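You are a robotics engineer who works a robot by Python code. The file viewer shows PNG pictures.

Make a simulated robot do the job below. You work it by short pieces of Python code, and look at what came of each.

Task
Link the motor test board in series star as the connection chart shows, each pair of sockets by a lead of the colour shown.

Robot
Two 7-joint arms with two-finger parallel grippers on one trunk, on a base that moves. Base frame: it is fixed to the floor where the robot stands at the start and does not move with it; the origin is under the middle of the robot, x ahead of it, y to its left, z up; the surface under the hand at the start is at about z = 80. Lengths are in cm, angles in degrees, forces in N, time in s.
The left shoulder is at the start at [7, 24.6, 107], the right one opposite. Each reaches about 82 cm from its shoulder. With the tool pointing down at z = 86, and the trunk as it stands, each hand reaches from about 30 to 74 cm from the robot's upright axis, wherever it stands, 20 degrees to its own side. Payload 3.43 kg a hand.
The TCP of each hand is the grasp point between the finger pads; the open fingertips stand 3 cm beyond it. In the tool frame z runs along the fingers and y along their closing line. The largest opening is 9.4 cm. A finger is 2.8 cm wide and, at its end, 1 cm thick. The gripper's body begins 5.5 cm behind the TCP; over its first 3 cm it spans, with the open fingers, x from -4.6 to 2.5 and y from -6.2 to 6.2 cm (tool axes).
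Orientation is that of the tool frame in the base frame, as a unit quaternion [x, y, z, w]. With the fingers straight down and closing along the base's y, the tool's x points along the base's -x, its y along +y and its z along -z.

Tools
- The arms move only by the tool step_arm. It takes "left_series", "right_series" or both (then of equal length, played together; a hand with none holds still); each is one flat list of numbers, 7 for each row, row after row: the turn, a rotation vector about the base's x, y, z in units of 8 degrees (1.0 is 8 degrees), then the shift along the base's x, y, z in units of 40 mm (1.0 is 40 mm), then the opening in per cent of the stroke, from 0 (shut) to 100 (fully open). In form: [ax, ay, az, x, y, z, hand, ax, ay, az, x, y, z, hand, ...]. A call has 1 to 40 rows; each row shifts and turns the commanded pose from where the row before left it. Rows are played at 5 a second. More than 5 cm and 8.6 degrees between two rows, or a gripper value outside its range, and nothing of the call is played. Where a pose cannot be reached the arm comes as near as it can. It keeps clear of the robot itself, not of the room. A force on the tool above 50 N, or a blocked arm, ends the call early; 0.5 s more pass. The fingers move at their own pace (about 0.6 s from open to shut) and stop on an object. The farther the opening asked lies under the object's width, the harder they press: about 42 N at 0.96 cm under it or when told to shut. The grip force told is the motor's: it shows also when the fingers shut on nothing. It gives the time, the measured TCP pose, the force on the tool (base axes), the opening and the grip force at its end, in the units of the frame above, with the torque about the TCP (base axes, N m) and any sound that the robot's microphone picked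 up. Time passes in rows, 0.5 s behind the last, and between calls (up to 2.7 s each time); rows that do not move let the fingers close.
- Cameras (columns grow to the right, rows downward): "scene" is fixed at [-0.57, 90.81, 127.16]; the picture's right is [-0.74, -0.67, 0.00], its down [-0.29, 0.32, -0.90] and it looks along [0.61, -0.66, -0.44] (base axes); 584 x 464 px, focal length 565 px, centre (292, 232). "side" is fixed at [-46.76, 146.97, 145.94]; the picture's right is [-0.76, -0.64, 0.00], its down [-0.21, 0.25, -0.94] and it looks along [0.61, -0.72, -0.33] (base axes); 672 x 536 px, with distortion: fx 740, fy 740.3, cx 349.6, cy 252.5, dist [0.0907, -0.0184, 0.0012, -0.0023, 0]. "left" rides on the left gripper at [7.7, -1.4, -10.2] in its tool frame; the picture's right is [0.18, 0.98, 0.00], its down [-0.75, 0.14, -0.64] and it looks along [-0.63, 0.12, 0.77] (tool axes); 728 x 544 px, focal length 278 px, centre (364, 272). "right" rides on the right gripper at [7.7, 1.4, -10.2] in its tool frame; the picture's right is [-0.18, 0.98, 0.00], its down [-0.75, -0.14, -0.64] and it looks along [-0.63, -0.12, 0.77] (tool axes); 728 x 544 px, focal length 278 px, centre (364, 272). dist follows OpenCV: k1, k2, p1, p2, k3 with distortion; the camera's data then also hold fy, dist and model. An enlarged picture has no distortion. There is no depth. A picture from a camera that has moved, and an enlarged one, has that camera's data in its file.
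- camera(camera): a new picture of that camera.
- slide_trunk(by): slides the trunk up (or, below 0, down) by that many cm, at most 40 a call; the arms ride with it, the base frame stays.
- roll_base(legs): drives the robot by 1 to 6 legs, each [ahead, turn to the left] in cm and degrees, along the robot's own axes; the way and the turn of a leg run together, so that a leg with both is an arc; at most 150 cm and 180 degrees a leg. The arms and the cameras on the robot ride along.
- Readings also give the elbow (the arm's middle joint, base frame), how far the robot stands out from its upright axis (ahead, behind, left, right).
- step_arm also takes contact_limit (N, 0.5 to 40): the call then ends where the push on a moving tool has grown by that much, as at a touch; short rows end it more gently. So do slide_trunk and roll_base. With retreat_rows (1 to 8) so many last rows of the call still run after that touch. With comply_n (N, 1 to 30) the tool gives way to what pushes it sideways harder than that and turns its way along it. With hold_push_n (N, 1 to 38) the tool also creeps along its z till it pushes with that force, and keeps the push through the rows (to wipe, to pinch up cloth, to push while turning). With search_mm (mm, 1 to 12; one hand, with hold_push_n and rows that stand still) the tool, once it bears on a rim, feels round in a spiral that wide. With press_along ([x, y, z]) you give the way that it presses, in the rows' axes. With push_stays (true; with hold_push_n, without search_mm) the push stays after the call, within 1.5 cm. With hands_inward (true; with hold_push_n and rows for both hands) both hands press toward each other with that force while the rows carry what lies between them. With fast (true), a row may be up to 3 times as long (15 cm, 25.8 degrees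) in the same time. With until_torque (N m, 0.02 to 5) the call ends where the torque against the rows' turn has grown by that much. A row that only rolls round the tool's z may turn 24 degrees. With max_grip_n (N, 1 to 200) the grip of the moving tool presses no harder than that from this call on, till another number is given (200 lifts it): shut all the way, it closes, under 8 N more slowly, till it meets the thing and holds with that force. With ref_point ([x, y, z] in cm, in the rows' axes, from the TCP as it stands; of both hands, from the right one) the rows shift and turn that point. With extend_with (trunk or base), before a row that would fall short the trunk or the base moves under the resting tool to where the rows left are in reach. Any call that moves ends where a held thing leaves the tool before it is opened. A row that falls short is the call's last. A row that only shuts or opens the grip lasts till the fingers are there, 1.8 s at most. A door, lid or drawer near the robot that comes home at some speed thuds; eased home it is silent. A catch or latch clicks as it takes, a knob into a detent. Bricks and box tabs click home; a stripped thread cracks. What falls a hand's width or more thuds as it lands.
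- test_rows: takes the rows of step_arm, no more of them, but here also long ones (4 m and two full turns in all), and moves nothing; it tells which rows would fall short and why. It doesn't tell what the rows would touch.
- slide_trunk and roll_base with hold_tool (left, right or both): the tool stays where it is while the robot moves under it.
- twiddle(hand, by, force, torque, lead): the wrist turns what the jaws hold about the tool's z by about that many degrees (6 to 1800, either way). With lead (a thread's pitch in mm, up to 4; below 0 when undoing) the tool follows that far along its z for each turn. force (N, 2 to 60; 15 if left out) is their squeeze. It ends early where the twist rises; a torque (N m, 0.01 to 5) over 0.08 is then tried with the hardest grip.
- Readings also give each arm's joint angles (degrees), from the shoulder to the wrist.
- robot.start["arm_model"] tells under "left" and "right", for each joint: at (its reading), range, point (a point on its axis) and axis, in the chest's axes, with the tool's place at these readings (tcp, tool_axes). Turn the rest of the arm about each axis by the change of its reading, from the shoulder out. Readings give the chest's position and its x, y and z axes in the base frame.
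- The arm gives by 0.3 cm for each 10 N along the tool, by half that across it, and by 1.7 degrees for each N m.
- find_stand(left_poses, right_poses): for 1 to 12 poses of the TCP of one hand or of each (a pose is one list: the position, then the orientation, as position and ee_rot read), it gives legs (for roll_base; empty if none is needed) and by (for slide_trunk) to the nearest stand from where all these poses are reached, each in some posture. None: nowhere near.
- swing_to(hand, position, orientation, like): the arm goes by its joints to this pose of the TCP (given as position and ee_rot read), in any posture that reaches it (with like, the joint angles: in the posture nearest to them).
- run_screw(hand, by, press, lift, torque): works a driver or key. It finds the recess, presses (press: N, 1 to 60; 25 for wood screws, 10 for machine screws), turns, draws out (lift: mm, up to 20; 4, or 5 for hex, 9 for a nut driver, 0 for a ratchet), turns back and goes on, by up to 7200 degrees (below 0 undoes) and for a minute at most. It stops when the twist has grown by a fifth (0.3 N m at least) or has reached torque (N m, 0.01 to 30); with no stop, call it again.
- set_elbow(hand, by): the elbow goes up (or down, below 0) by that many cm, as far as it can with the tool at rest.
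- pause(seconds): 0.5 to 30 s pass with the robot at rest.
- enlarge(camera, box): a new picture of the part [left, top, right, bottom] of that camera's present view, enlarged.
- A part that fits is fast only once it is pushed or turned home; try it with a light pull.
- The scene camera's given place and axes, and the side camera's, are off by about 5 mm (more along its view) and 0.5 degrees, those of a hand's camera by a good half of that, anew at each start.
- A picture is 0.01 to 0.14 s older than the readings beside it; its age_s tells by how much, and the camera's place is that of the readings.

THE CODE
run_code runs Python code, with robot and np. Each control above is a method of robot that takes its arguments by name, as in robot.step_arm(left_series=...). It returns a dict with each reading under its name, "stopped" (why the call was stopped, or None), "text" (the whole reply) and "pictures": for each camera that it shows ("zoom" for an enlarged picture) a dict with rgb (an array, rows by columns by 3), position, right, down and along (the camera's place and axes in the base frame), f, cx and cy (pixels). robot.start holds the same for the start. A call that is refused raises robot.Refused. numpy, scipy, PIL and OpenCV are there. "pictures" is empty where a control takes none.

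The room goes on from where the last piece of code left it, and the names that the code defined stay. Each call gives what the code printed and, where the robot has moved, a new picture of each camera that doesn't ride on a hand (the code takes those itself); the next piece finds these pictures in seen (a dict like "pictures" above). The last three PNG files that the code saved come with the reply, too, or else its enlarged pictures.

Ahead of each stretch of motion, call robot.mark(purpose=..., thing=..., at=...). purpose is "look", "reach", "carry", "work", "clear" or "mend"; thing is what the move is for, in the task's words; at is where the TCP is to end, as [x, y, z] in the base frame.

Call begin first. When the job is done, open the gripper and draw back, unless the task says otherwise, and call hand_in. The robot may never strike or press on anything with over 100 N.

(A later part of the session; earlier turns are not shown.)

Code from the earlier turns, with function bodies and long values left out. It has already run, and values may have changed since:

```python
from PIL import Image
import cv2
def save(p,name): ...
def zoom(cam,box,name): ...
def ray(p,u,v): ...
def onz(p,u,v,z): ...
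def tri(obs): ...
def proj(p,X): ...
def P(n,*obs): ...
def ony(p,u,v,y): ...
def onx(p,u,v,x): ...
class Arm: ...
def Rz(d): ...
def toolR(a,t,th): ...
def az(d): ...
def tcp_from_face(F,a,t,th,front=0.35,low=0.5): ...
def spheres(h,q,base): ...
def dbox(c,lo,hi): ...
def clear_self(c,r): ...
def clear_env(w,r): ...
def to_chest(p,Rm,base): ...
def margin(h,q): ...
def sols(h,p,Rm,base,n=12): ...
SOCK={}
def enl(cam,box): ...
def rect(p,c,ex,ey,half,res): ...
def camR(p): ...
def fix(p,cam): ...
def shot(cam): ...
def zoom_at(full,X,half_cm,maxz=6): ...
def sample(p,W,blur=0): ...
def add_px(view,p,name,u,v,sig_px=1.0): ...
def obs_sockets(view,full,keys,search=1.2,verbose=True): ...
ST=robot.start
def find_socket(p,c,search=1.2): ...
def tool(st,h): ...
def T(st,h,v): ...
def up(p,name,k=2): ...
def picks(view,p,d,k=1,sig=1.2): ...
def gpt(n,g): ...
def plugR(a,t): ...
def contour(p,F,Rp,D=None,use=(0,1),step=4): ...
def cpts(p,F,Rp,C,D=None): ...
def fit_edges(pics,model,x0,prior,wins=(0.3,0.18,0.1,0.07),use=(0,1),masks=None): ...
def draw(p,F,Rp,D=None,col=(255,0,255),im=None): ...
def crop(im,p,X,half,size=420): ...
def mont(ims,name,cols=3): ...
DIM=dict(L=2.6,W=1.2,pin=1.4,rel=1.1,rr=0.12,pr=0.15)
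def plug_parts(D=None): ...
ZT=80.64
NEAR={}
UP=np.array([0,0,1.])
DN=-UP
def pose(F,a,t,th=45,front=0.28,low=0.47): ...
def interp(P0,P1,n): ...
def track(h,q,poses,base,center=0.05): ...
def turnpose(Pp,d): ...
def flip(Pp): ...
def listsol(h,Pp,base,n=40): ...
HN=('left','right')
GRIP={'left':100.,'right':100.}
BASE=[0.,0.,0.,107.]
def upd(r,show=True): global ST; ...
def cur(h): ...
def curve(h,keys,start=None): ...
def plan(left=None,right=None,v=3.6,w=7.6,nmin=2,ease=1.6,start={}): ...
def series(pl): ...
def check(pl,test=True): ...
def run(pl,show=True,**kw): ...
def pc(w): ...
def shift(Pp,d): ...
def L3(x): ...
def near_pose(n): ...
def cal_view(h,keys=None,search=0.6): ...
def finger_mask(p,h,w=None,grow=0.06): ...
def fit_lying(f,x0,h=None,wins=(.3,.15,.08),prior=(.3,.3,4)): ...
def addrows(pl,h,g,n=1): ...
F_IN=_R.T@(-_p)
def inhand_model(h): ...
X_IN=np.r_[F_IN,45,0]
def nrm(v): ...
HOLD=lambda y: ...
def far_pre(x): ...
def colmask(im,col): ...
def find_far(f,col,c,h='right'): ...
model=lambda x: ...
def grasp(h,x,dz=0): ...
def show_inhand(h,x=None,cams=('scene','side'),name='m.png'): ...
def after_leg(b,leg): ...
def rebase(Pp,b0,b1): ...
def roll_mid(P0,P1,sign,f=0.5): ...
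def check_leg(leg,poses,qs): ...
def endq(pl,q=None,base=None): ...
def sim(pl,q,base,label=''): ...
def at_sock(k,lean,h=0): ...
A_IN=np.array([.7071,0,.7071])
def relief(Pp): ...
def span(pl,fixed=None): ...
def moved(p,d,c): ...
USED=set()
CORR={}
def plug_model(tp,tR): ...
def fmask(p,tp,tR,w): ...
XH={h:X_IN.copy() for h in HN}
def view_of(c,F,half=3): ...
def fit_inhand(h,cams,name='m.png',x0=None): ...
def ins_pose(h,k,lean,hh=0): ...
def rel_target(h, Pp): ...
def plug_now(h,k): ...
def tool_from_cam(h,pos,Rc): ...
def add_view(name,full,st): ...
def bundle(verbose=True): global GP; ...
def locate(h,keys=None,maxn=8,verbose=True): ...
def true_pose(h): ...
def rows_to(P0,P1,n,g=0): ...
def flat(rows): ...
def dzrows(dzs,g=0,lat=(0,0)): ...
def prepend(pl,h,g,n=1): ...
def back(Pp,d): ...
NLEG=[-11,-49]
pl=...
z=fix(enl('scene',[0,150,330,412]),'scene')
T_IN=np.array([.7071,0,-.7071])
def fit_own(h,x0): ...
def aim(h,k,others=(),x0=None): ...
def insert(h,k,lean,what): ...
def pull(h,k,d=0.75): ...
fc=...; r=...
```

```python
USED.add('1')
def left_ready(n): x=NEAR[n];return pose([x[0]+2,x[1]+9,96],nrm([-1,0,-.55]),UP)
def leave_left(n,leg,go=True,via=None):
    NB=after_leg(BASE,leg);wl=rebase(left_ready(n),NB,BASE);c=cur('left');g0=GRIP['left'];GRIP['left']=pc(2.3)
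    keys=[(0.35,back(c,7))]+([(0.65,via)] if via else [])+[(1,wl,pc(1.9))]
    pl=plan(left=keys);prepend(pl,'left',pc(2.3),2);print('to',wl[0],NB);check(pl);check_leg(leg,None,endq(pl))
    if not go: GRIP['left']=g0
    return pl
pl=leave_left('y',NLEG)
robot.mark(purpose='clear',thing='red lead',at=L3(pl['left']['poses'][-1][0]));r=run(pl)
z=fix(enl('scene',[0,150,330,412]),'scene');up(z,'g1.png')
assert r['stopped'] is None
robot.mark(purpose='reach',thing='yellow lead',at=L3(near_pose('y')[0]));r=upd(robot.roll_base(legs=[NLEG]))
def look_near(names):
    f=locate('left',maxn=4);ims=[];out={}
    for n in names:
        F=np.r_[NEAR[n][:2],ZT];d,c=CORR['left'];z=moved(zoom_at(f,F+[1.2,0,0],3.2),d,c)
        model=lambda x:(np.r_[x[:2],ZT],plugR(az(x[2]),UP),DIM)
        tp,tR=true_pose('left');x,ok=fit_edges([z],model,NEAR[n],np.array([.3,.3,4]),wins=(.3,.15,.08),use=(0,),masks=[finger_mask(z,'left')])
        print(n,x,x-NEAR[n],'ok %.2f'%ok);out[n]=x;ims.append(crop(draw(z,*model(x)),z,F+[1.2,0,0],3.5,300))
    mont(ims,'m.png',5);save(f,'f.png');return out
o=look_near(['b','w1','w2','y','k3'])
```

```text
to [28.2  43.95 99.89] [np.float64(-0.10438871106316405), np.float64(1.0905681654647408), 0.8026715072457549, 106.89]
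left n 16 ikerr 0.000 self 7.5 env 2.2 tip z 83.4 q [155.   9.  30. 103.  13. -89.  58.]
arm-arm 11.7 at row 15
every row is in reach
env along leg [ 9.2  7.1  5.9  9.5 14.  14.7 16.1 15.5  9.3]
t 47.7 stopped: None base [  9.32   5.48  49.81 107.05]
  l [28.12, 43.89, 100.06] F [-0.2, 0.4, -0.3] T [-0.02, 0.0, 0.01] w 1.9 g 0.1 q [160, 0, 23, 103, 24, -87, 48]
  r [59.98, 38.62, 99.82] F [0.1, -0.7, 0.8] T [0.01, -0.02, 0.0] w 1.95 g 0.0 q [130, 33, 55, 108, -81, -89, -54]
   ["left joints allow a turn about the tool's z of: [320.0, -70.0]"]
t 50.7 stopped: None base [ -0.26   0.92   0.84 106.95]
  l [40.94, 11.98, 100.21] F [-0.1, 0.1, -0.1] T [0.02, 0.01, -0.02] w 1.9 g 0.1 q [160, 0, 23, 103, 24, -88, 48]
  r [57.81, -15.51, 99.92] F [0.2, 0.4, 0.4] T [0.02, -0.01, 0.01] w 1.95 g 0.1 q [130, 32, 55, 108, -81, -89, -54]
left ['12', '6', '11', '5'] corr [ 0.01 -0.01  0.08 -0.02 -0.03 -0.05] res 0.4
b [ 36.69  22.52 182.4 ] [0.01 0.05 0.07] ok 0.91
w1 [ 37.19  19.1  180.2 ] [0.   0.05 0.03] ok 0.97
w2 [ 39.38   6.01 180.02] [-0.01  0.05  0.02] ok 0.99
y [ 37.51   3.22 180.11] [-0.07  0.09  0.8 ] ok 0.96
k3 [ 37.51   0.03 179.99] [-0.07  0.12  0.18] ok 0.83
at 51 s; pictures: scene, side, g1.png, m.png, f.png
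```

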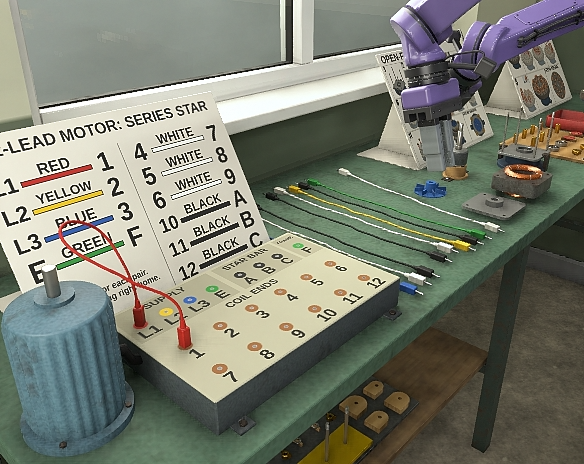

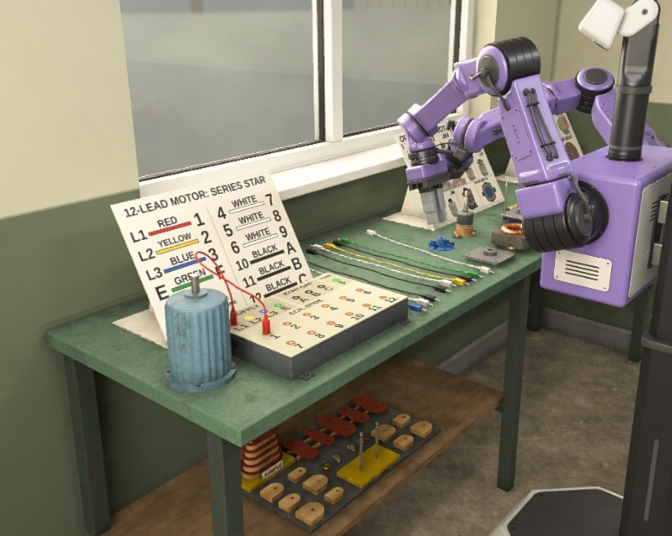

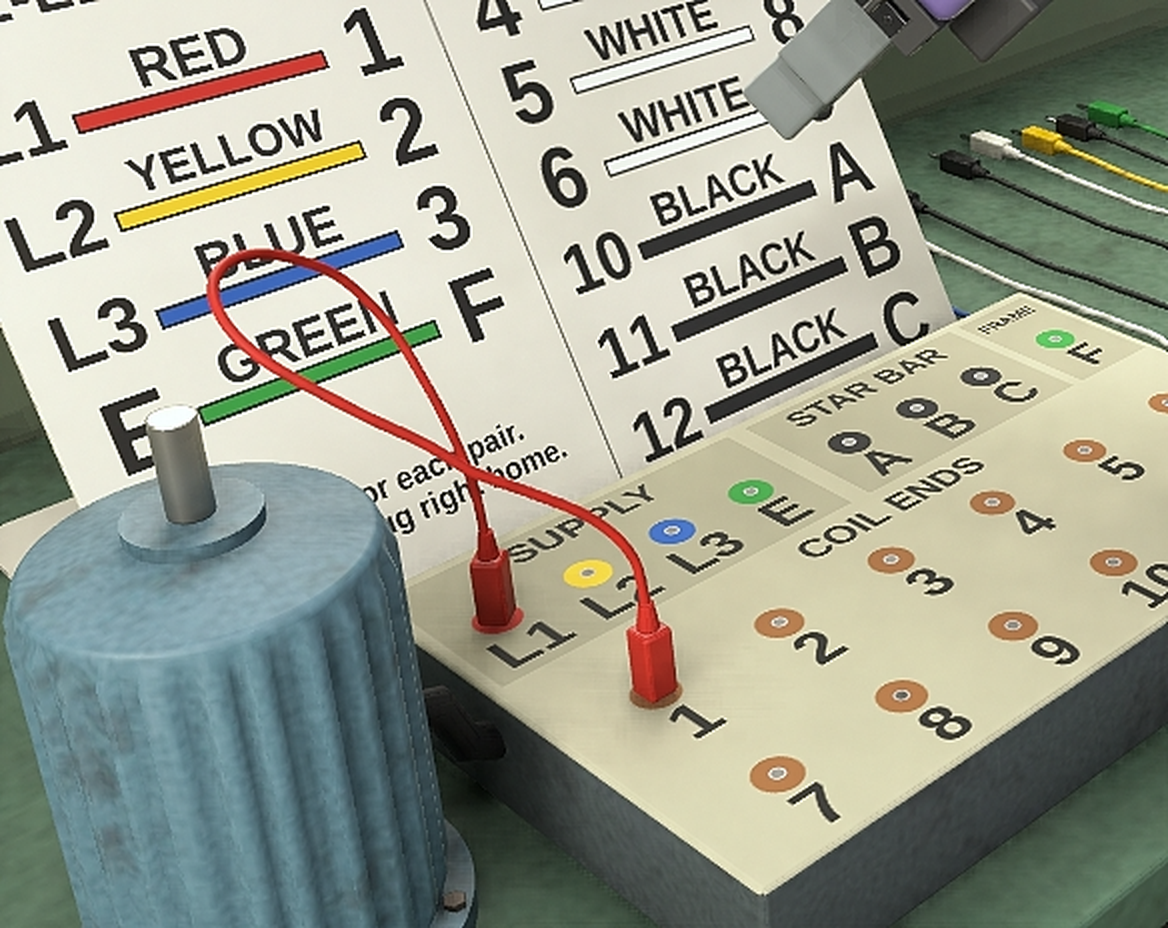

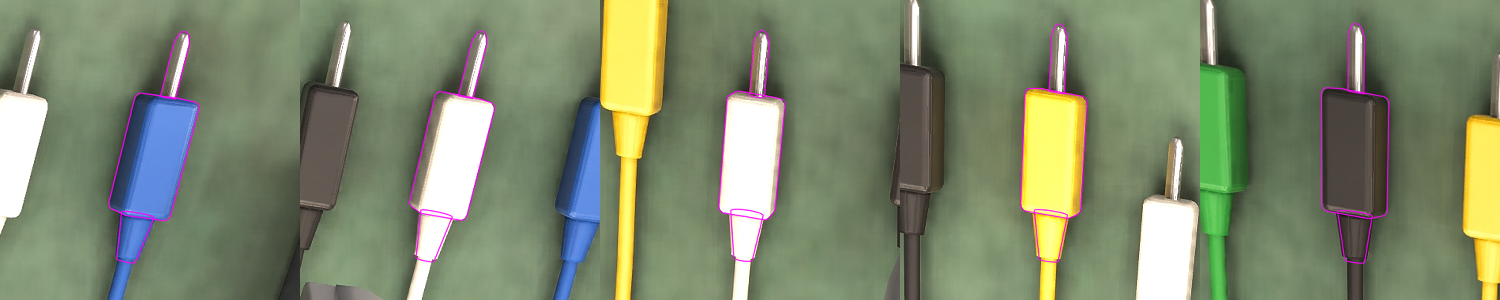

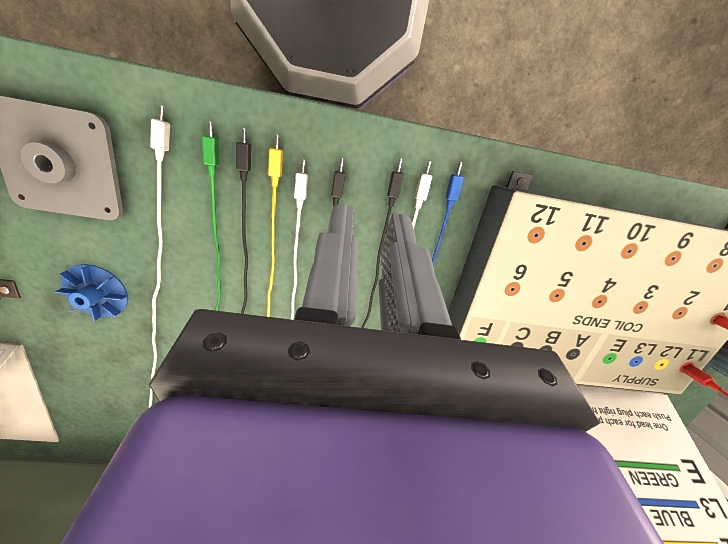

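```python
ZT=80.66
NEAR.update(o)
def grab_near(n,what,w=1.85,go=True):
    G=near_pose(n);lt=true_pose('left');robot.mark(purpose='reach',thing=what+' lead, near plug',at=L3(G[0]))
    pl=plan(left=[(0.72,shift(G,[0,0.15,4.5]),pc(w)),(0.85,shift(G,[0,0,2])),(1,G)],start={'left':lt},v=3.0,ease=2.2);addrows(pl,'left',pc(w),1);addrows(pl,'left',0,2);check(pl)
    if not go: return pl
    r=run(pl);locate('left',maxn=3);XH['left'],im=fit_own('left',X_IN);tp,tR=true_pose('left');print('off',tp-G[0])
    F=tp+tR@F_IN;mont([im,view_of('scene',F,4)['rgb']],'m.png');return r
r=grab_near('y','yellow',1.8)
```

```text
left n 12 ikerr 0.000 self 5.1 env 5.4 tip z 80.2 q [ 111.   -3.   38.   72.   21. -105.   70.]
arm-arm 6.4 at row 5
every row is in reach
t 53.7 stopped: None base [ -0.24   0.94   0.85 106.99]
  l [41.06, 3.25, 83.29] F [0.4, 0.5, 0.1] T [-0.03, -0.02, 0.0] w 1.05 g 42.1 q [116, -12, 26, 72, 34, -104, 60]
  r [57.83, -15.47, 99.91] F [0.5, 0.4, 0.6] T [-0.02, 0.0, 0.02] w 1.95 g 0.0 q [130, 32, 55, 108, -81, -89, -54]
   ["left joints allow a turn about the tool's z of: [310.0, -60.0]"]
left no sockets seen
left own [ 0.58 -0.01  4.32 45.   -0.22] ok 0.74 s 0.07 t 0.00
off [ 0.08  0.   -0.  ]
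at 54 s; pictures: scene, side, m.png
```

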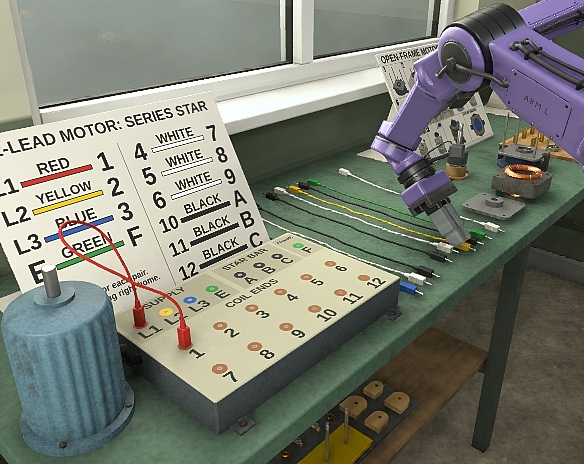

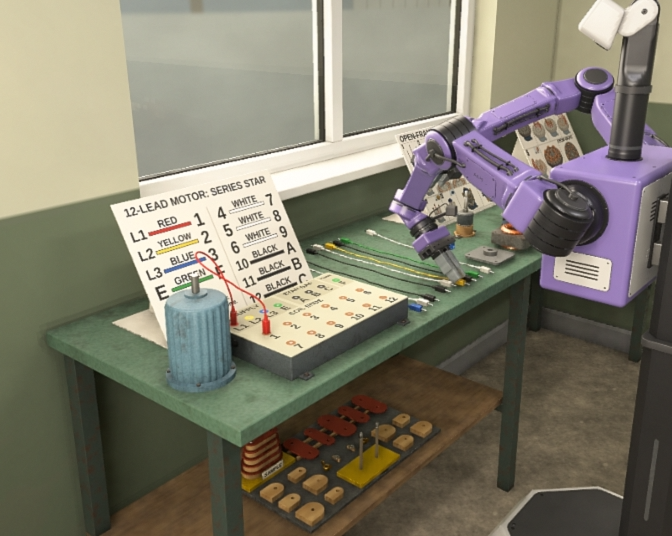

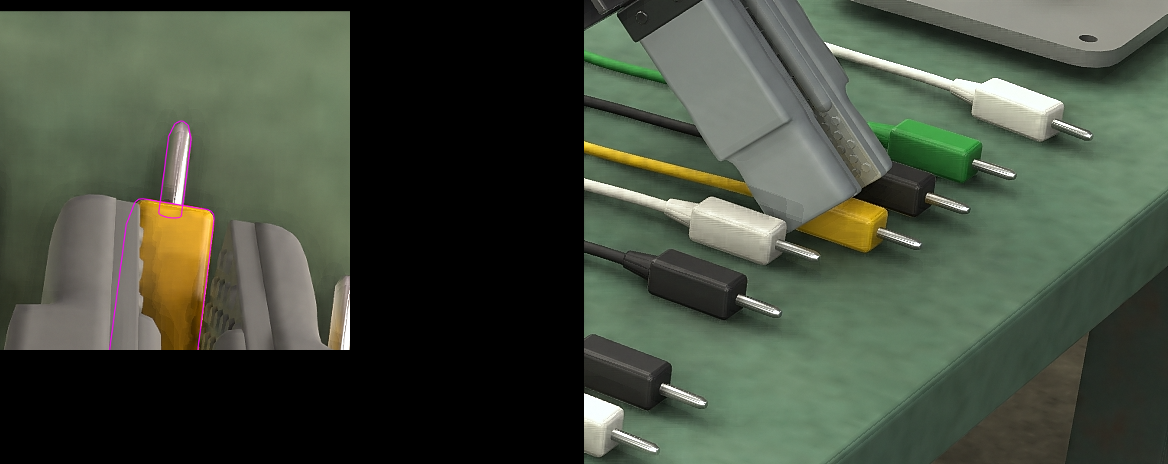

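```python
def lift_drag(n,what,yfar=None,xfar=73.5,hold=None,go=True,yaw=0):
    y=NEAR[n][1];yfar=y if yfar is None else yfar;c=cur('left');PR=far_pre([xfar,yfar,yaw]);PR=shift(PR,[-1.5,0,0])
    pl=plan(left=[(0.2,shift(c,[-0.3,0,2.5]),0),(0.8,hold or HOLD(y),0)],right=[(0.3,cur('right')),(1,PR,pc(1.9))],v=3.0,w=6.5);check(pl)
    if not go: return pl
    robot.mark(purpose='reach',thing=what+' lead, far plug',at=L3(pose([xfar,yfar,ZT],az(0),UP)[0]))
    r=run(pl);return look_far(n[0],[xfar-1,yfar])
def look_far(col,c):
    f=locate('right',maxn=0);x0=find_far(f,col,c);d,cc=CORR['right'];F=np.r_[x0[:2],ZT];cen=F-az(x0[2])*1.2
    z=moved(zoom_at(f,cen,3.2),d,cc);model=lambda x:(np.r_[x[:2],ZT],plugR(az(x[2]),UP),DIM)
    x,ok=fit_edges([z],model,x0,np.array([.3,.3,8]),wins=(.3,.15,.08),use=(0,),masks=[finger_mask(z,'right')]);print('far',x0,x,'ok %.2f'%ok)
    zs=view_of('scene',cen,3.5)
    mont([f['rgb'],crop(draw(z,*model(x)),z,cen,4,544),crop(draw(zs,*model(x)),zs,cen,4,544)],'m.png');return x
xf=lift_drag('y','yellow')
```

```text
left n 15 ikerr 0.000 self 4.2 env 6.3 tip z 81.1 q [148.  23.  43. 128. -23. -44.  50.]
right n 15 ikerr 0.000 self 7.9 env 9.3 tip z 85.7 q [ 105.    7.   62.   80. -100.  -68.  -73.]
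arm-arm 6.2 at row 5
every row is in reach
t 57.3 stopped: None base [ -0.15   0.95   0.85 106.75]
  l [34.56, 4.8, 92.21] F [-0.6, 0.4, 0.0] T [-0.01, 0.01, 0.04] w 1.05 g 41.9 q [160, 8, 34, 128, 7, -38, 22]
  r [64.72, 3.21, 88.76] F [-0.5, 0.2, -0.1] T [-0.01, 0.02, -0.01] w 1.95 g 0.2 q [107, 6, 60, 79, -98, -67, -73]
   ["left joints allow a turn about the tool's z of: [300.0, -180.0]", "right joints allow a turn about the tool's z of: [250.0, -100.0]"]
far [71.44  3.37 11.22] [71.27  3.07  5.42] ok 0.70
at 57 s; pictures: scene, side
```

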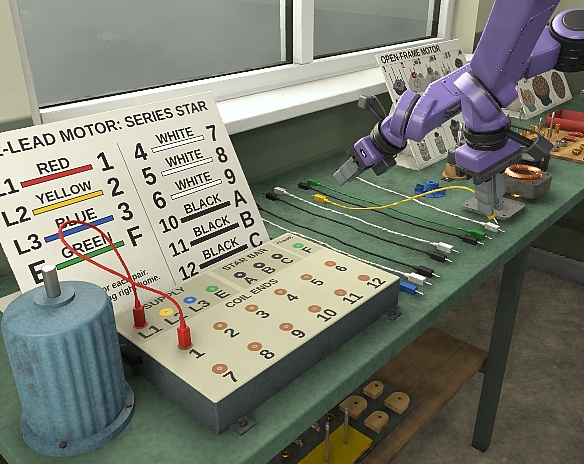

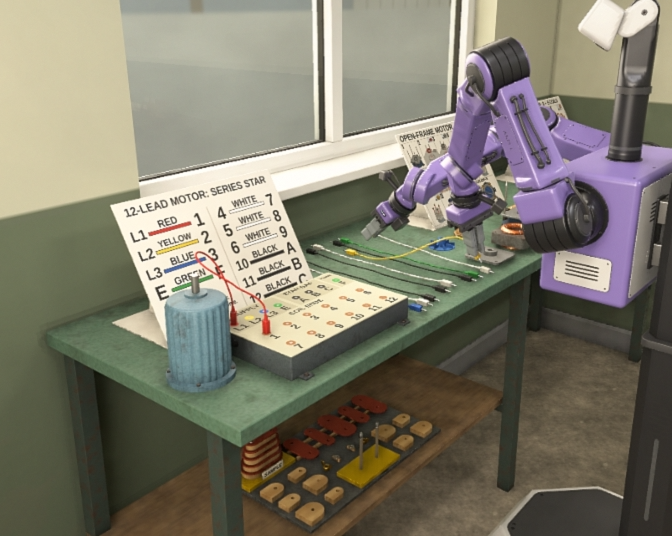

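View /workdir/runs/start0/m.png

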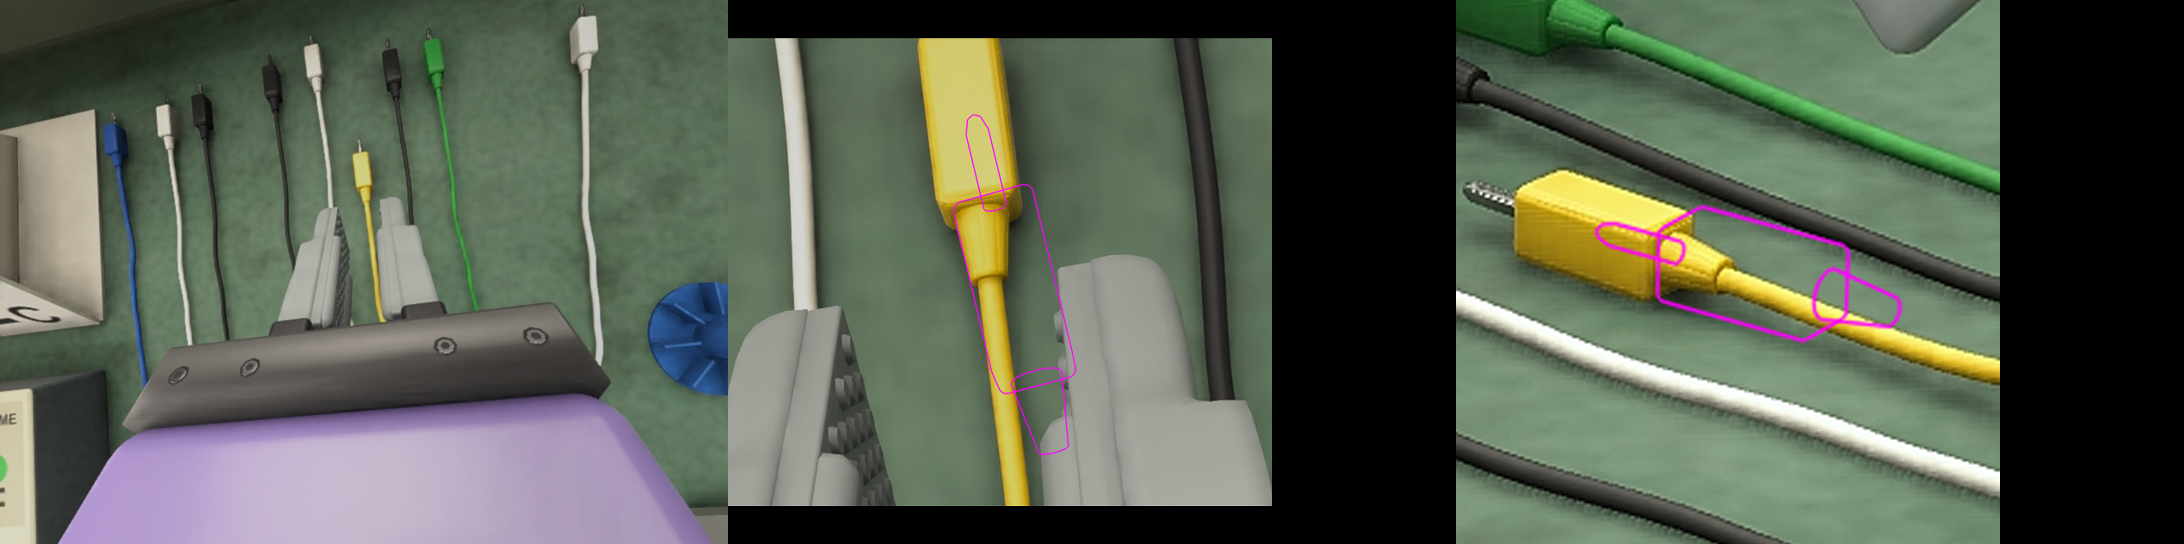

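```python
def colmask(im,col):
    hsv=cv2.cvtColor(im,cv2.COLOR_RGB2HSV).astype(int);H,S_,V=hsv[...,0],hsv[...,1],hsv[...,2];r,g,b=[im[...,i].astype(int) for i in range(3)]
    mv=np.median(V)
    m={'r':(r>g*1.3)&(r>80),'y':(H>15)&(H<37)&(S_>70)&(V>mv*1.2),'b':(b>r*1.2)&(b>g*1.05),'g':(H>45)&(H<80)&(S_>np.median(S_)+28),
       'w':(S_<45)&(V>mv*1.25),'k':(g-r<8)&(V<mv*1.0)}[col]
    return m.astype(np.uint8)
def look_far(col,c,x0=None):
    f=locate('right',maxn=0);x0=find_far(f,col,c) if x0 is None else np.array(x0,float);d,cc=CORR['right'];F=np.r_[x0[:2],ZT];cen=F-az(x0[2])*1.2
    z=moved(zoom_at(f,cen,3.2),d,cc);model=lambda x:(np.r_[x[:2],ZT],plugR(az(x[2]),UP),DIM)
    x,ok=fit_edges([z],model,x0,np.array([.3,.3,8]),wins=(.3,.15,.08),use=(0,),masks=[finger_mask(z,'right')]);print('far',x0,x,'ok %.2f'%ok)
    zs=view_of('scene',cen,3.5)
    mont([crop(f['rgb'],f,cen,12,400),crop(draw(z,*model(x)),z,cen,3.5,400),crop(draw(zs,*model(x)),zs,cen,3.5,400)],'m.png');return x
xf=look_far('y',[73,3.2])
```

```text
far [73.94  3.27 -1.05] [73.84  3.28 -0.26] ok 0.66
at 57 s; pictures: m.png
```

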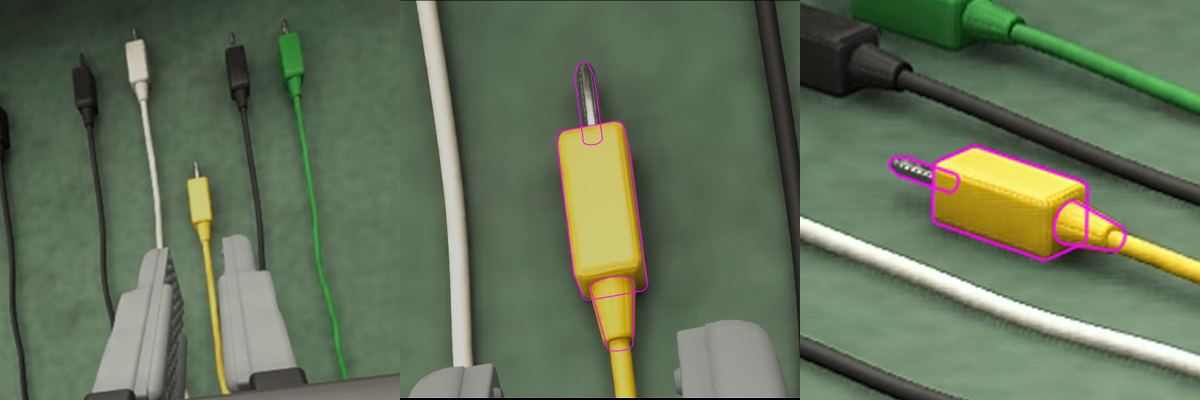

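```python
def grab_far(x,what,w=1.9):
    G=pose([x[0],x[1],ZT],az(x[2]),UP);rt=true_pose('right');d=rt[0]-G[0];robot.mark(purpose='reach',thing=what+' lead, far plug',at=L3(G[0]))
    pl=plan(right=[(0.7,shift(G,-az(x[2])*0.8+[0,0,1.9]),pc(w)),(1,G)],start={'right':rt},v=2.6,ease=2.0);addrows(pl,'right',pc(w),1);addrows(pl,'right',0,2);check(pl)
    r=run(pl);locate('right',maxn=0);XH['right'],im=fit_own('right',X_IN);tp,tR=true_pose('right');print('off',tp-G[0])
    mont([im,cv2.resize(view_of('scene',tp+tR@F_IN,4)['rgb'],(440,350))],'m.png');return r
def plan_carry(leg,CR,CL,kr,lr,WL,kl,ll,lmid=None):
    B1=after_leg(BASE,leg);print('stand',np.round(B1,1));cr,cl=rebase(CR,B1,BASE),rebase(CL,B1,BASE);c=cur('right')
    pl=plan(right=[(0.14,shift(c,[-1,0,3.5])),(0.57,(0.5*(c[0]+cr[0])+[0,-1,3],roll_mid(c,cr,1))),(1,cr)],left=[(0.14,shift(cur('left'),[0.5,0.5,1.5]))]+([(0.55,lmid)] if lmid else [])+[(1,cl)],w=8.3)
    print('now-frame targets',cr[0],cl[0]);check(pl);span(pl);q=endq(pl);check_leg(leg,None,q);H=at_sock(kr,lr,2.4)
    q=sim(plan(left=[(1,WL)],right=[(1,H)],start=dict(left=CL,right=CR)),q,B1,'hover');e=at_sock(kr,lr)
    q=sim(plan(right=[(1,e)],start=dict(right=H)),q,B1,'ins')
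    q=sim(plan(right=[(0.4,back(e,7)),(1,shift(back(e,7),[8,-18,6]))],left=[(0.5,WL),(1,at_sock(kl,ll))],start=dict(right=e,left=WL)),q,B1,'left')
    return pl
r=grab_far(xf,'yellow')
LEG=[10,47];CR=pose([50,50,96],DN,az(222));CL=pose([31,57,96],DN,az(168));WL=pose([34.5,58,91],DN,az(170))
pl=plan_carry(LEG,CR,CL,'L2',220,WL,'2',176)
```

```text
right n 9 ikerr 0.000 self 6.4 env 5.4 tip z 80.2 q [  96.   -1.   59.   58. -101.  -57.  -84.]
arm-arm 7.9 at row 0
every row is in reach
t 59.6 stopped: None base [ -0.34   0.87   0.85 106.78]
  l [34.56, 4.81, 92.2] F [0.0, 0.5, -1.0] T [0.02, -0.01, 0.0] w 1.05 g 41.8 q [160, 8, 34, 128, 8, -38, 22]
  r [70.35, 3.26, 83.21] F [-0.4, -0.4, 0.7] T [0.0, -0.01, 0.0] w 1.09 g 42.4 q [96, 0, 59, 58, -101, -57, -84]
   ["right joints allow a turn about the tool's z of: [290.0, -90.0]"]
right own [ 0.55  0.04  4.28 45.    0.01] ok 0.72 s 0.02 t -0.00
off [-0.03 -0.03 -0.11]
stand [  8.5   4.9  47.8 106.8]
now-frame targets [58.32  1.53 99.39] [51.75 22.24 99.39]
left n 25 ikerr 0.000 self 7.9 env 13.5 tip z 87.5 q [128.  70.  57. 112. -42. -55. -15.]
right n 25 ikerr 0.000 self 6.6 env 6.4 tip z 81.2 q [120.  14.  68.  95. -84. -84. 116.]
arm-arm 7.0 at row 12
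every row is in reach
span [34. 30. 28. 26. 24. 22. 20. 19. 20.] max 34.5
env along leg [13.5 13.5 13.5 12.  10.8 11.6 11.4 12.5 13.2]
hover l n 5 ikerr 0.000 self 16.9 env 10.6 q [119.  63.  58. 108. -48. -45. -16.] elb [-14.  54. 113.]
hover r n 5 ikerr 0.000 self 7.5 env 5.0 q [106.   6.  64.  74. -94. -74. 109.] elb [ 51.  14. 113.]
hover arm-arm 10.2 at row 4
ins r n 3 ikerr 0.000 self 7.4 env 2.6 q [104.   5.  63.  73. -97. -72. 110.] elb [ 51.  15. 112.]
ins arm-arm 9.6 at row 2
left l n 10 ikerr 0.000 self 12.8 env 5.3 q [113.  34.  53.  97. -67. -24.   7.] elb [  0.  54. 115.]
left r n 10 ikerr 0.000 self 7.4 env 3.2 q [126.  48.  63. 123. -91. -85. 112.] elb [ 58.  -7. 118.]
left arm-arm 8.4 at row 1
at 60 s; pictures: scene, side, m.png
```

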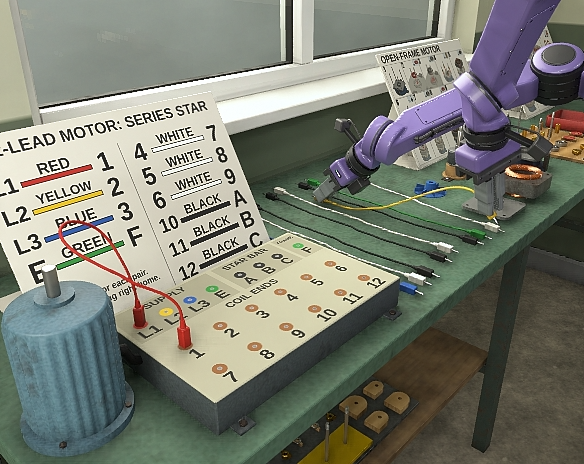

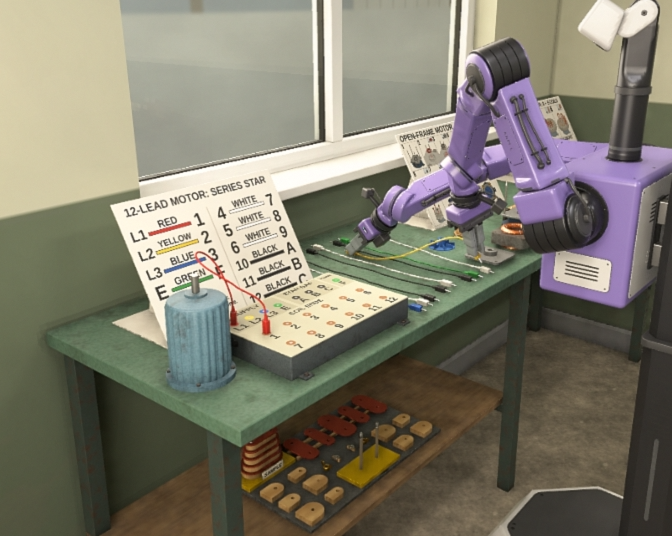

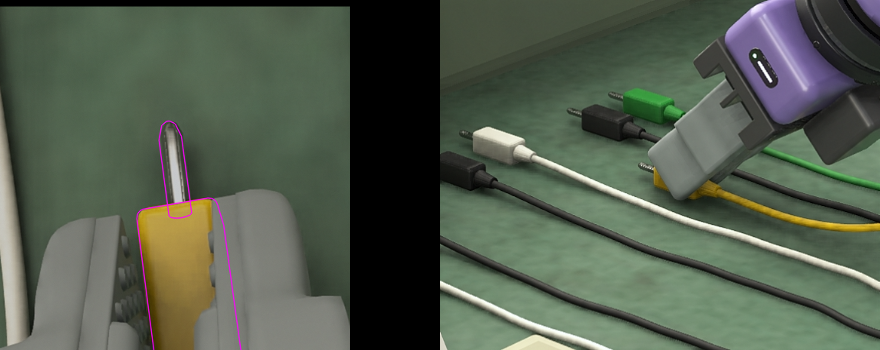

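```python
def carry(pl,leg,what,kr,lr):
    robot.mark(purpose='carry',thing='%s lead to socket %s'%(what,kr),at=L3(at_sock(kr,lr)[0]))
    r=run(pl,show=False);assert r['stopped'] is None,r['text']
    r=upd(robot.roll_base(legs=[leg]));assert r['stopped'] is None
def hover_right(kr,lr,WL,via=None,lvia=None):
    locate('right');locate('left');x1,_=fit_inhand('right',['right','left'],None,x0=XH['right'])
    H=ins_pose('right',kr,lr,2.4)
    pl=plan(left=([(0.5,lvia)] if lvia else [])+[(1,WL)],right=([(0.45,via)] if via else [])+[(0.75,shift(H,1.0*az(lr)+[0,0,2.2])),(1,H)],v=2.8,start={'right':true_pose('right')});check(pl);assert span(pl)<33
    r=run(pl);return r
def overview(box=(0,130,420,464),name='g1.png'):
    z=fix(enl('scene',list(box)),'scene');Image.fromarray(z['rgb']).resize((876,696),Image.LANCZOS).save(name)
carry(pl,LEG,'yellow','L2',220)
hover_right('L2',220,WL)
aim('right','L2',['scene','side'])
```

```text
t 68.0 stopped: None base [  8.65   5.01  47.22 107.04]
  l [29.16, 57.32, 99.27] F [0.6, 0.4, -0.7] T [-0.02, 0.0, -0.01] w 1.05 g 42.0 q [154, 55, 24, 112, -20, -41, -36]
  r [48.6, 47.81, 99.56] F [0.7, 0.5, 0.0] T [0.01, -0.03, 0.0] w 1.07 g 42.0 q [118, 15, 70, 95, -86, -86, 116]
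right ['E', 'L3', 'A', 'L2'] corr [ 0.03 -0.02  0.1   0.04 -0.02  0.02] res 0.2
left ['7', '8', '9', '2', '10', '3', '4', '11'] corr [-0.1  -0.01  0.04  0.04 -0.01 -0.03] res 0.5
right in hand [ 0.53  0.01  4.29 45.37 -0.71] ok 0.87 tip in tool [ 1.55 -0.01  5.29]
left n 6 ikerr 0.000 self 15.9 env 10.6 tip z 89.4 q [140.  53.  31. 109. -28. -33. -35.]
right n 6 ikerr 0.000 self 7.5 env 5.0 tip z 85.8 q [104.   5.  66.  74. -96. -75. 109.]
arm-arm 10.2 at row 5
every row is in reach
span [20. 21.] max 21.0
t 69.9 stopped: None base [  8.63   5.01  47.2  107.09]
  l [31.96, 58.42, 94.32] F [0.1, -1.4, 0.0] T [-0.04, -0.02, 0.0] w 1.05 g 42.1 q [142, 51, 27, 109, -21, -31, -41]
  r [52.97, 54.38, 90.94] F [-0.3, -0.3, -0.4] T [-0.02, 0.02, -0.04] w 1.07 g 42.0 q [104, 5, 66, 74, -96, -75, 109]
   ["left joints allow a turn about the tool's z of: [160.0, -270.0]", "right joints allow a turn about the tool's z of: [60.0, -280.0]"]
right ['L2', 'L3', 'E'] corr [-0.06  0.06  0.01 -0.02  0.07 -0.03] res 0.3
right in hand [ 0.53  0.01  4.27 44.59 -0.74] ok 0.82 tip in tool [ 1.53 -0.01  5.28]
right own [ 0.54  0.02  4.27 44.8  -0.3 ] ok 0.96 s 0.01 t 0.00
right L2 face [-0.08  0.02  2.42] tip [-0.08  0.02  1.  ] tilt [ 0.24 -0.03]
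at 70 s; pictures: scene, side, m.png
```

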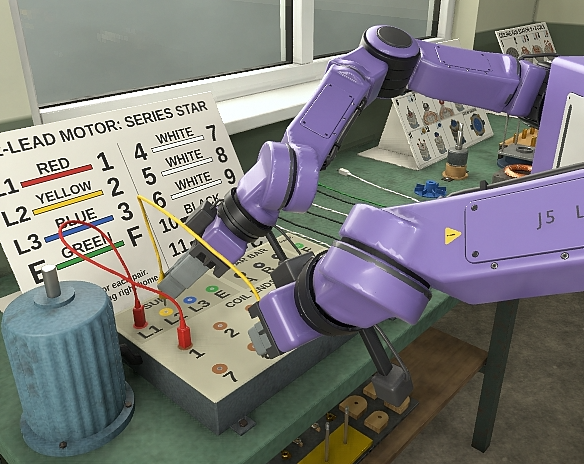

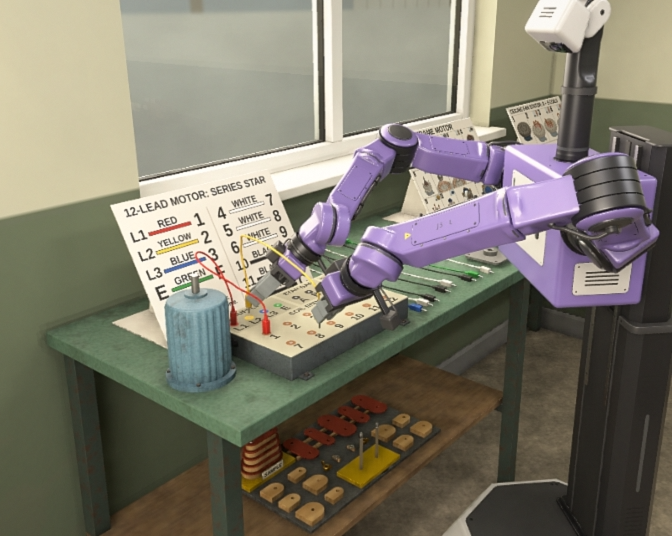

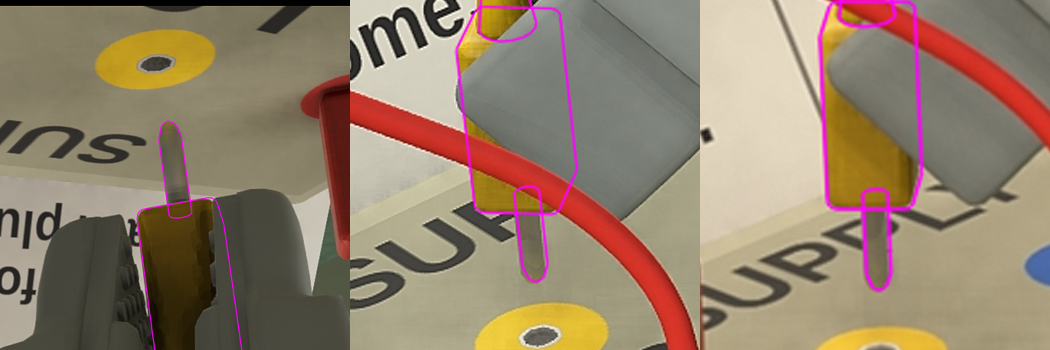

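```python
def seat(h,k,lean,what):
    r,fc=insert(h,k,lean,what)
    ok=r['stopped'] is None and fc[2]<0.15 and 'snap' in r['text']
    if ok:
        d=float(np.clip(0.22+0.055*r[h+'_contact_force'][2],0.5,0.8))
        r=robot.step_arm(**{h+'_series':flat(dzrows([d*.55,d*.45,0,0]))});upd(r,False);locate(h,verbose=False);fc,_=plug_now(h,k);print('pull',r[h+'_contact_force'],r['stopped'],[l for l in r['text'].split('\n') if 'heard' in l])
        ok=fc[2]<0.15
    if ok: USED.add(k)
    print('SEATED' if ok else 'NOT SEATED');return ok
def right_ready(n): x=NEAR[n];return pose([61,x[1]-20,97],az(-25),UP)
def swap_plan(kr,kl,ll,wr,lvia=None,rvia=None,t0=0.35):
    locate('left',verbose=False);c=cur('right');b1=back(c,7);H=ins_pose('left',kl,ll,2.4);lt=true_pose('left');GRIP['right']=pc(2.3)
    mid=((0.5*(b1[0]+wr[0])+[0,0,2]) if rvia is None else np.array(rvia,float),roll_mid(c,wr,-1,0.45))
    pl=plan(right=[(0.2,b1),(0.6,mid),(1,wr,pc(1.9))],left=[(t0,lt)]+([((t0+.85)/2,lvia)] if lvia else [])+[(0.85,shift(H,1.5*az(ll)+[0,0,2])),(1,H)],start={'left':lt},w=8.3);prepend(pl,'right',pc(2.3),2)
    print('right to',wr[0]);check(pl);d=max(np.linalg.norm(relief(p)-SOCK[kr]-[0,0,3.8]) for p in pl['left']['poses']);print('max span %.1f'%d);assert d<32
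    return pl
def swap(pl,what,kl,ll):
    robot.mark(purpose='carry',thing='%s lead to socket %s'%(what,kl),at=L3(ins_pose('left',kl,ll)[0]));r=run(pl);assert r['stopped'] is None
ok=seat('right','L2',220,'yellow')
NLEG=[-8,-25];NB=after_leg(BASE,NLEG);print(NB)
if ok:
    pl=swap_plan('L2','2',176,rebase(right_ready('b'),NB,BASE));swap(pl,'yellow','2',176);aim('left','2',['right']);overview()
```

```text
t 72.8 stopped: None base [  8.58   4.9   47.2  107.04]
  l [31.84, 58.46, 94.5] F [0.3, -0.1, -0.6] T [0.01, -0.02, -0.07] w 1.05 g 42.3 q [142, 51, 27, 109, -21, -31, -41]
  r [52.99, 54.37, 88.6] F [-0.2, 2.0, 9.2] T [0.21, -0.17, 0.06] w 1.07 g 42.4 q [102, 4, 64, 73, -99, -72, 111]
   ["right joints allow a turn about the tool's z of: [60.0, -280.0]", 'heard: snap']
right L2 face [-0.03 -0.02  0.06] tip [-0.01 -0.01 -1.36] tilt [0.75 0.7 ]
right L2 face [-0.01 -0.01  0.06] tip [-0.01 -0.01 -1.36] tilt [0.05 0.03]
pull [-1.6, 1.8, -2.7] None []
SEATED
[np.float64(2.2252507657095686), np.float64(0.48129686279844375), 22.20446662425769, 107.03]
right to [57.77 31.69 99.64]
left n 24 ikerr 0.000 self 11.3 env 5.3 tip z 85.9 q [128.  26.  36.  99. -33. -14. -19.]
right n 24 ikerr 0.000 self 7.3 env 2.7 tip z 83.5 q [ 126.   30.   62.  110.  -64. -117.  -21.]
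arm-arm 8.9 at row 3
every row is in reach
max span 21.5
t 79.6 stopped: None base [  8.78   4.93  47.2  106.96]
  l [44.68, 53.48, 90.91] F [-0.1, -0.1, 0.2] T [0.01, 0.03, 0.01] w 1.05 g 41.6 q [130, 23, 33, 98, -19, -13, -31]
  r [57.74, 31.56, 100.06] F [-0.2, 0.2, 0.3] T [-0.01, 0.0, -0.03] w 1.94 g 0.1 q [119, 34, 70, 110, -64, -126, -18]
   ["left joints allow a turn about the tool's z of: [190.0, -270.0]", "right joints allow a turn about the tool's z of: [230.0, -170.0]"]
left ['2', '8', '3', '7', '9', '4', 'E', '10'] corr [ 0.09  0.1  -0.01  0.04  0.02 -0.01] res 0.7
right ['E', 'L3'] corr [-0.03 -0.06  0.06 -0.05 -0.07  0.1 ] res 0.5
left in hand [ 0.65 -0.02  4.22 46.14 -0.04] ok 0.87 tip in tool [ 1.67 -0.02  5.2 ]
left own [ 0.64 -0.01  4.22 45.57  0.28] ok 0.88 s 0.04 t 0.12
left 2 face [-0.1  -0.03  2.49] tip [-0.12 -0.01  1.07] tilt [-0.77  0.48]
at 80 s; pictures: scene, side, m.png, g1.png
```

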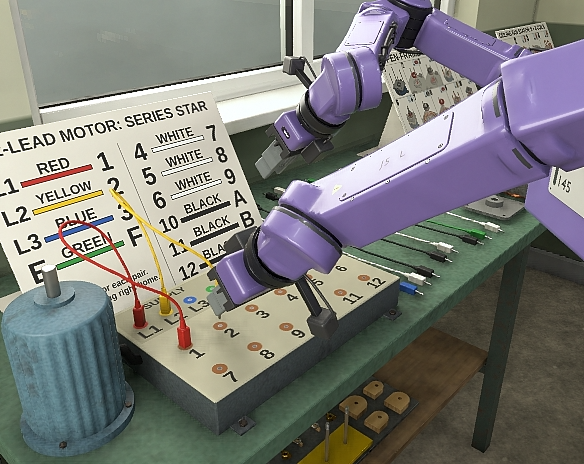

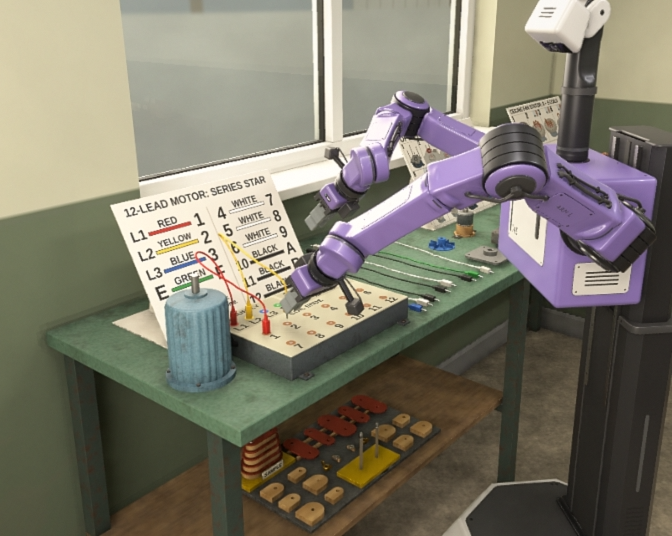

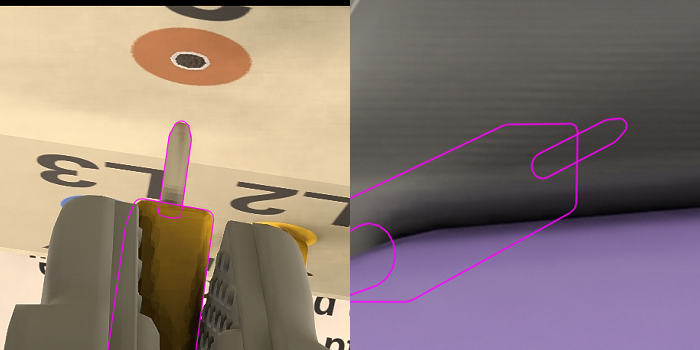

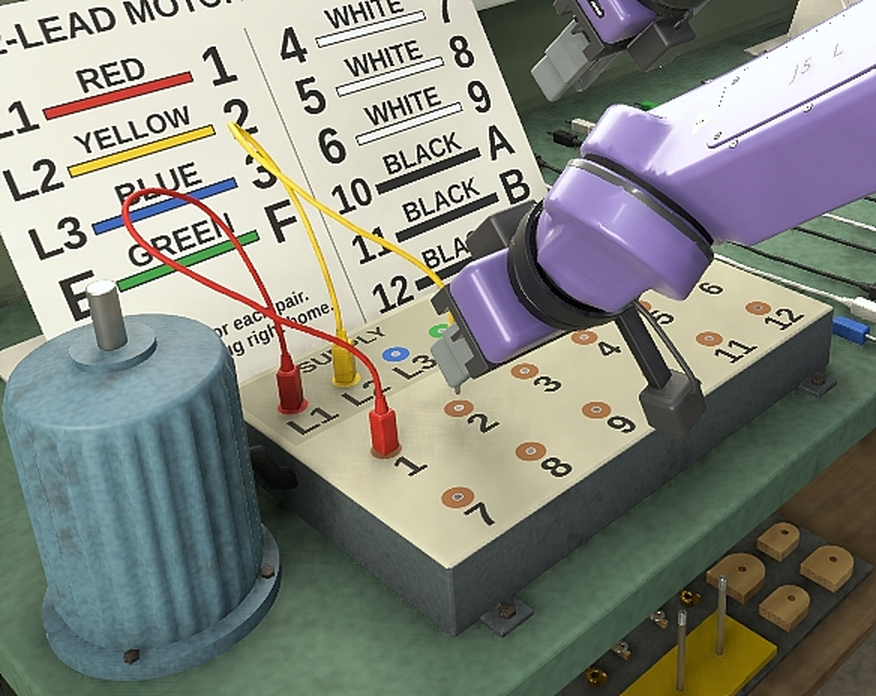

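```python
def fit_depth(h,x0,cams):
    tp,tR=true_pose(h);m0=plug_model(tp,tR);ims=[];out=[]
    for c in cams:
        F,Rp,_=m0(x0);p=view_of(c,F,2.5);mk=lambda y:np.r_[x0[:3]+y[0]*T_IN+y[1]*A_IN,x0[3:]];model=lambda y:m0(mk(y))
        y,ok=fit_edges([p],model,np.zeros(2),np.array([.1,.05]),wins=(.2,.12,.07),use=(0,1),masks=[fmask(p,tp,tR,ST[h+'_width'])])
        print('  ',c,'dt %.2f ds %.2f ok %.2f'%(y[0],y[1],ok));out.append((y[0],ok));ims.append(crop(draw(p,*m0(x0)),p,F+Rp[:,0]*.8,2.2,350))
    return out,ims
def aim(h,k,cams=('scene','side')):
    locate(h);x=XH[h].copy();XH[h],im=fit_own(h,x);out,ims=fit_depth(h,XH[h],cams);mont([im]+ims,'m.png',4);return plug_now(h,k)
XH['left']=np.r_[F_IN+0.05*A_IN,45,0];aim('left','2')
```

```text
left ['2', '8', '3', '7', '9', '4', 'E', '10'] corr [ 0.09  0.1  -0.01  0.04  0.02 -0.  ] res 0.7
left own [ 0.59  0.    4.33 45.    0.33] ok 0.93 s 0.09 t -0.00
   scene dt 0.01 ds -0.00 ok 1.00
   side dt 0.01 ds -0.01 ok 0.95
left 2 face [ 0.01 -0.02  2.44] tip [ 0.01 -0.01  1.02] tilt [-0.19  0.49]
at 80 s; pictures: m.png
```

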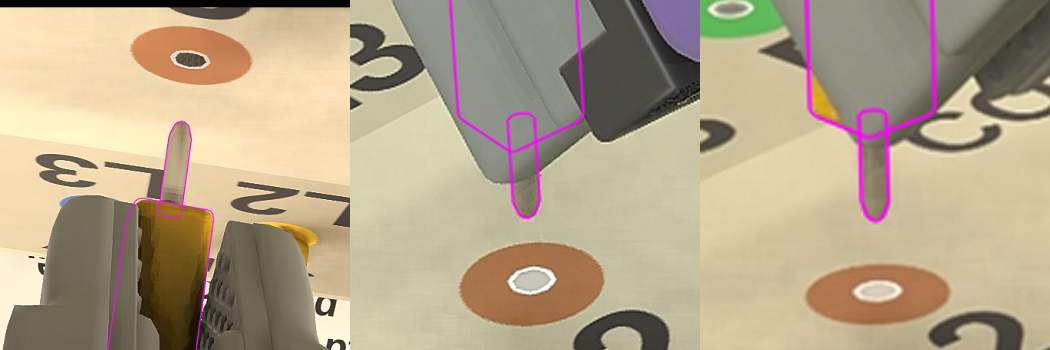

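```python
def to_leads(n,leg,done,what,names=None,via=None):
    pl=leave_left(n,leg,via=via)
    robot.mark(purpose='clear',thing=done+' lead',at=L3(pl['left']['poses'][-1][0]));r=run(pl,show=False);assert r['stopped'] is None,r['text']
    robot.mark(purpose='reach',thing=what+' lead',at=L3(near_pose(n)[0]));r=upd(robot.roll_base(legs=[leg]));assert r['stopped'] is None
    o=look_near(names or [n]);overview();return o
ok=seat('left','2',176,'yellow')
if ok:
    o=to_leads('b',NLEG,'yellow','blue',['b','w1'])
    f=locate('left',verbose=False);tp,tR=true_pose('left')
    for uv in((197,310),(560,351)):
        oo,d=ray(f,*uv);oo=tR.T@(oo-tp);d=tR.T@d;print('rail corner',oo+d*(2.42-oo[0])/d[0])
```

```text
t 82.7 stopped: None base [  8.53   4.83  47.21 107.09]
  l [44.54, 53.5, 88.52] F [-0.5, 0.1, 10.2] T [0.01, -0.26, -0.03] w 1.05 g 42.1 q [126, 24, 34, 98, -21, -9, -34]
  r [57.7, 31.5, 99.86] F [-0.4, -0.4, 0.0] T [-0.04, 0.02, -0.01] w 1.94 g 0.0 q [119, 34, 70, 110, -64, -126, -18]
   ["left joints allow a turn about the tool's z of: [180.0, -280.0]", 'heard: snap']
left 2 face [ 0.   -0.01  0.03] tip [ 0.02 -0.01 -1.39] tilt [0.84 0.21]
left 2 face [ 0.02 -0.01  0.02] tip [ 0.01 -0.01 -1.4 ] tilt [-0.1   0.02]
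pull [1.2, 0.2, -6.1] None []
SEATED
to [30.01 49.2  99.89] [np.float64(2.123973905977307), np.float64(0.48314113208485576), 22.18827312723772, 106.94]
left n 15 ikerr 0.000 self 7.1 env 5.3 tip z 83.6 q [149.   7.  26.  92.  11. -96.  35.]
arm-arm 11.9 at row 14
every row is in reach
env along leg [11.2 10.6 10.5 11.6 13.6 16.  15.4 15.3 15.6]
t 90.2 stopped: None base [  2.13   0.27  22.3  107.06]
  l [40.18, 31.55, 100.16] F [0.3, -1.1, 0.2] T [0.0, -0.01, 0.01] w 1.97 g 0.0 q [152, -1, 19, 92, 19, -93, 27]
  r [57.92, 3.8, 99.82] F [0.2, 0.5, 0.0] T [0.03, -0.02, 0.0] w 1.94 g 0.1 q [119, 34, 70, 110, -64, -126, -18]
left ['10', '9', '3', '8'] corr [ 0.06  0.07  0.04  0.   -0.   -0.  ] res 0.5
b [ 36.66  22.51 182.37] [-0.03 -0.01 -0.02] ok 0.97
w1 [ 37.16  19.09 180.1 ] [-0.03 -0.01 -0.1 ] ok 0.95
rail corner [ 2.42 -4.63 -5.69]
rail corner [ 2.42  4.8  -5.63]
at 90 s; pictures: scene, side, m.png, f.png, g1.png
```

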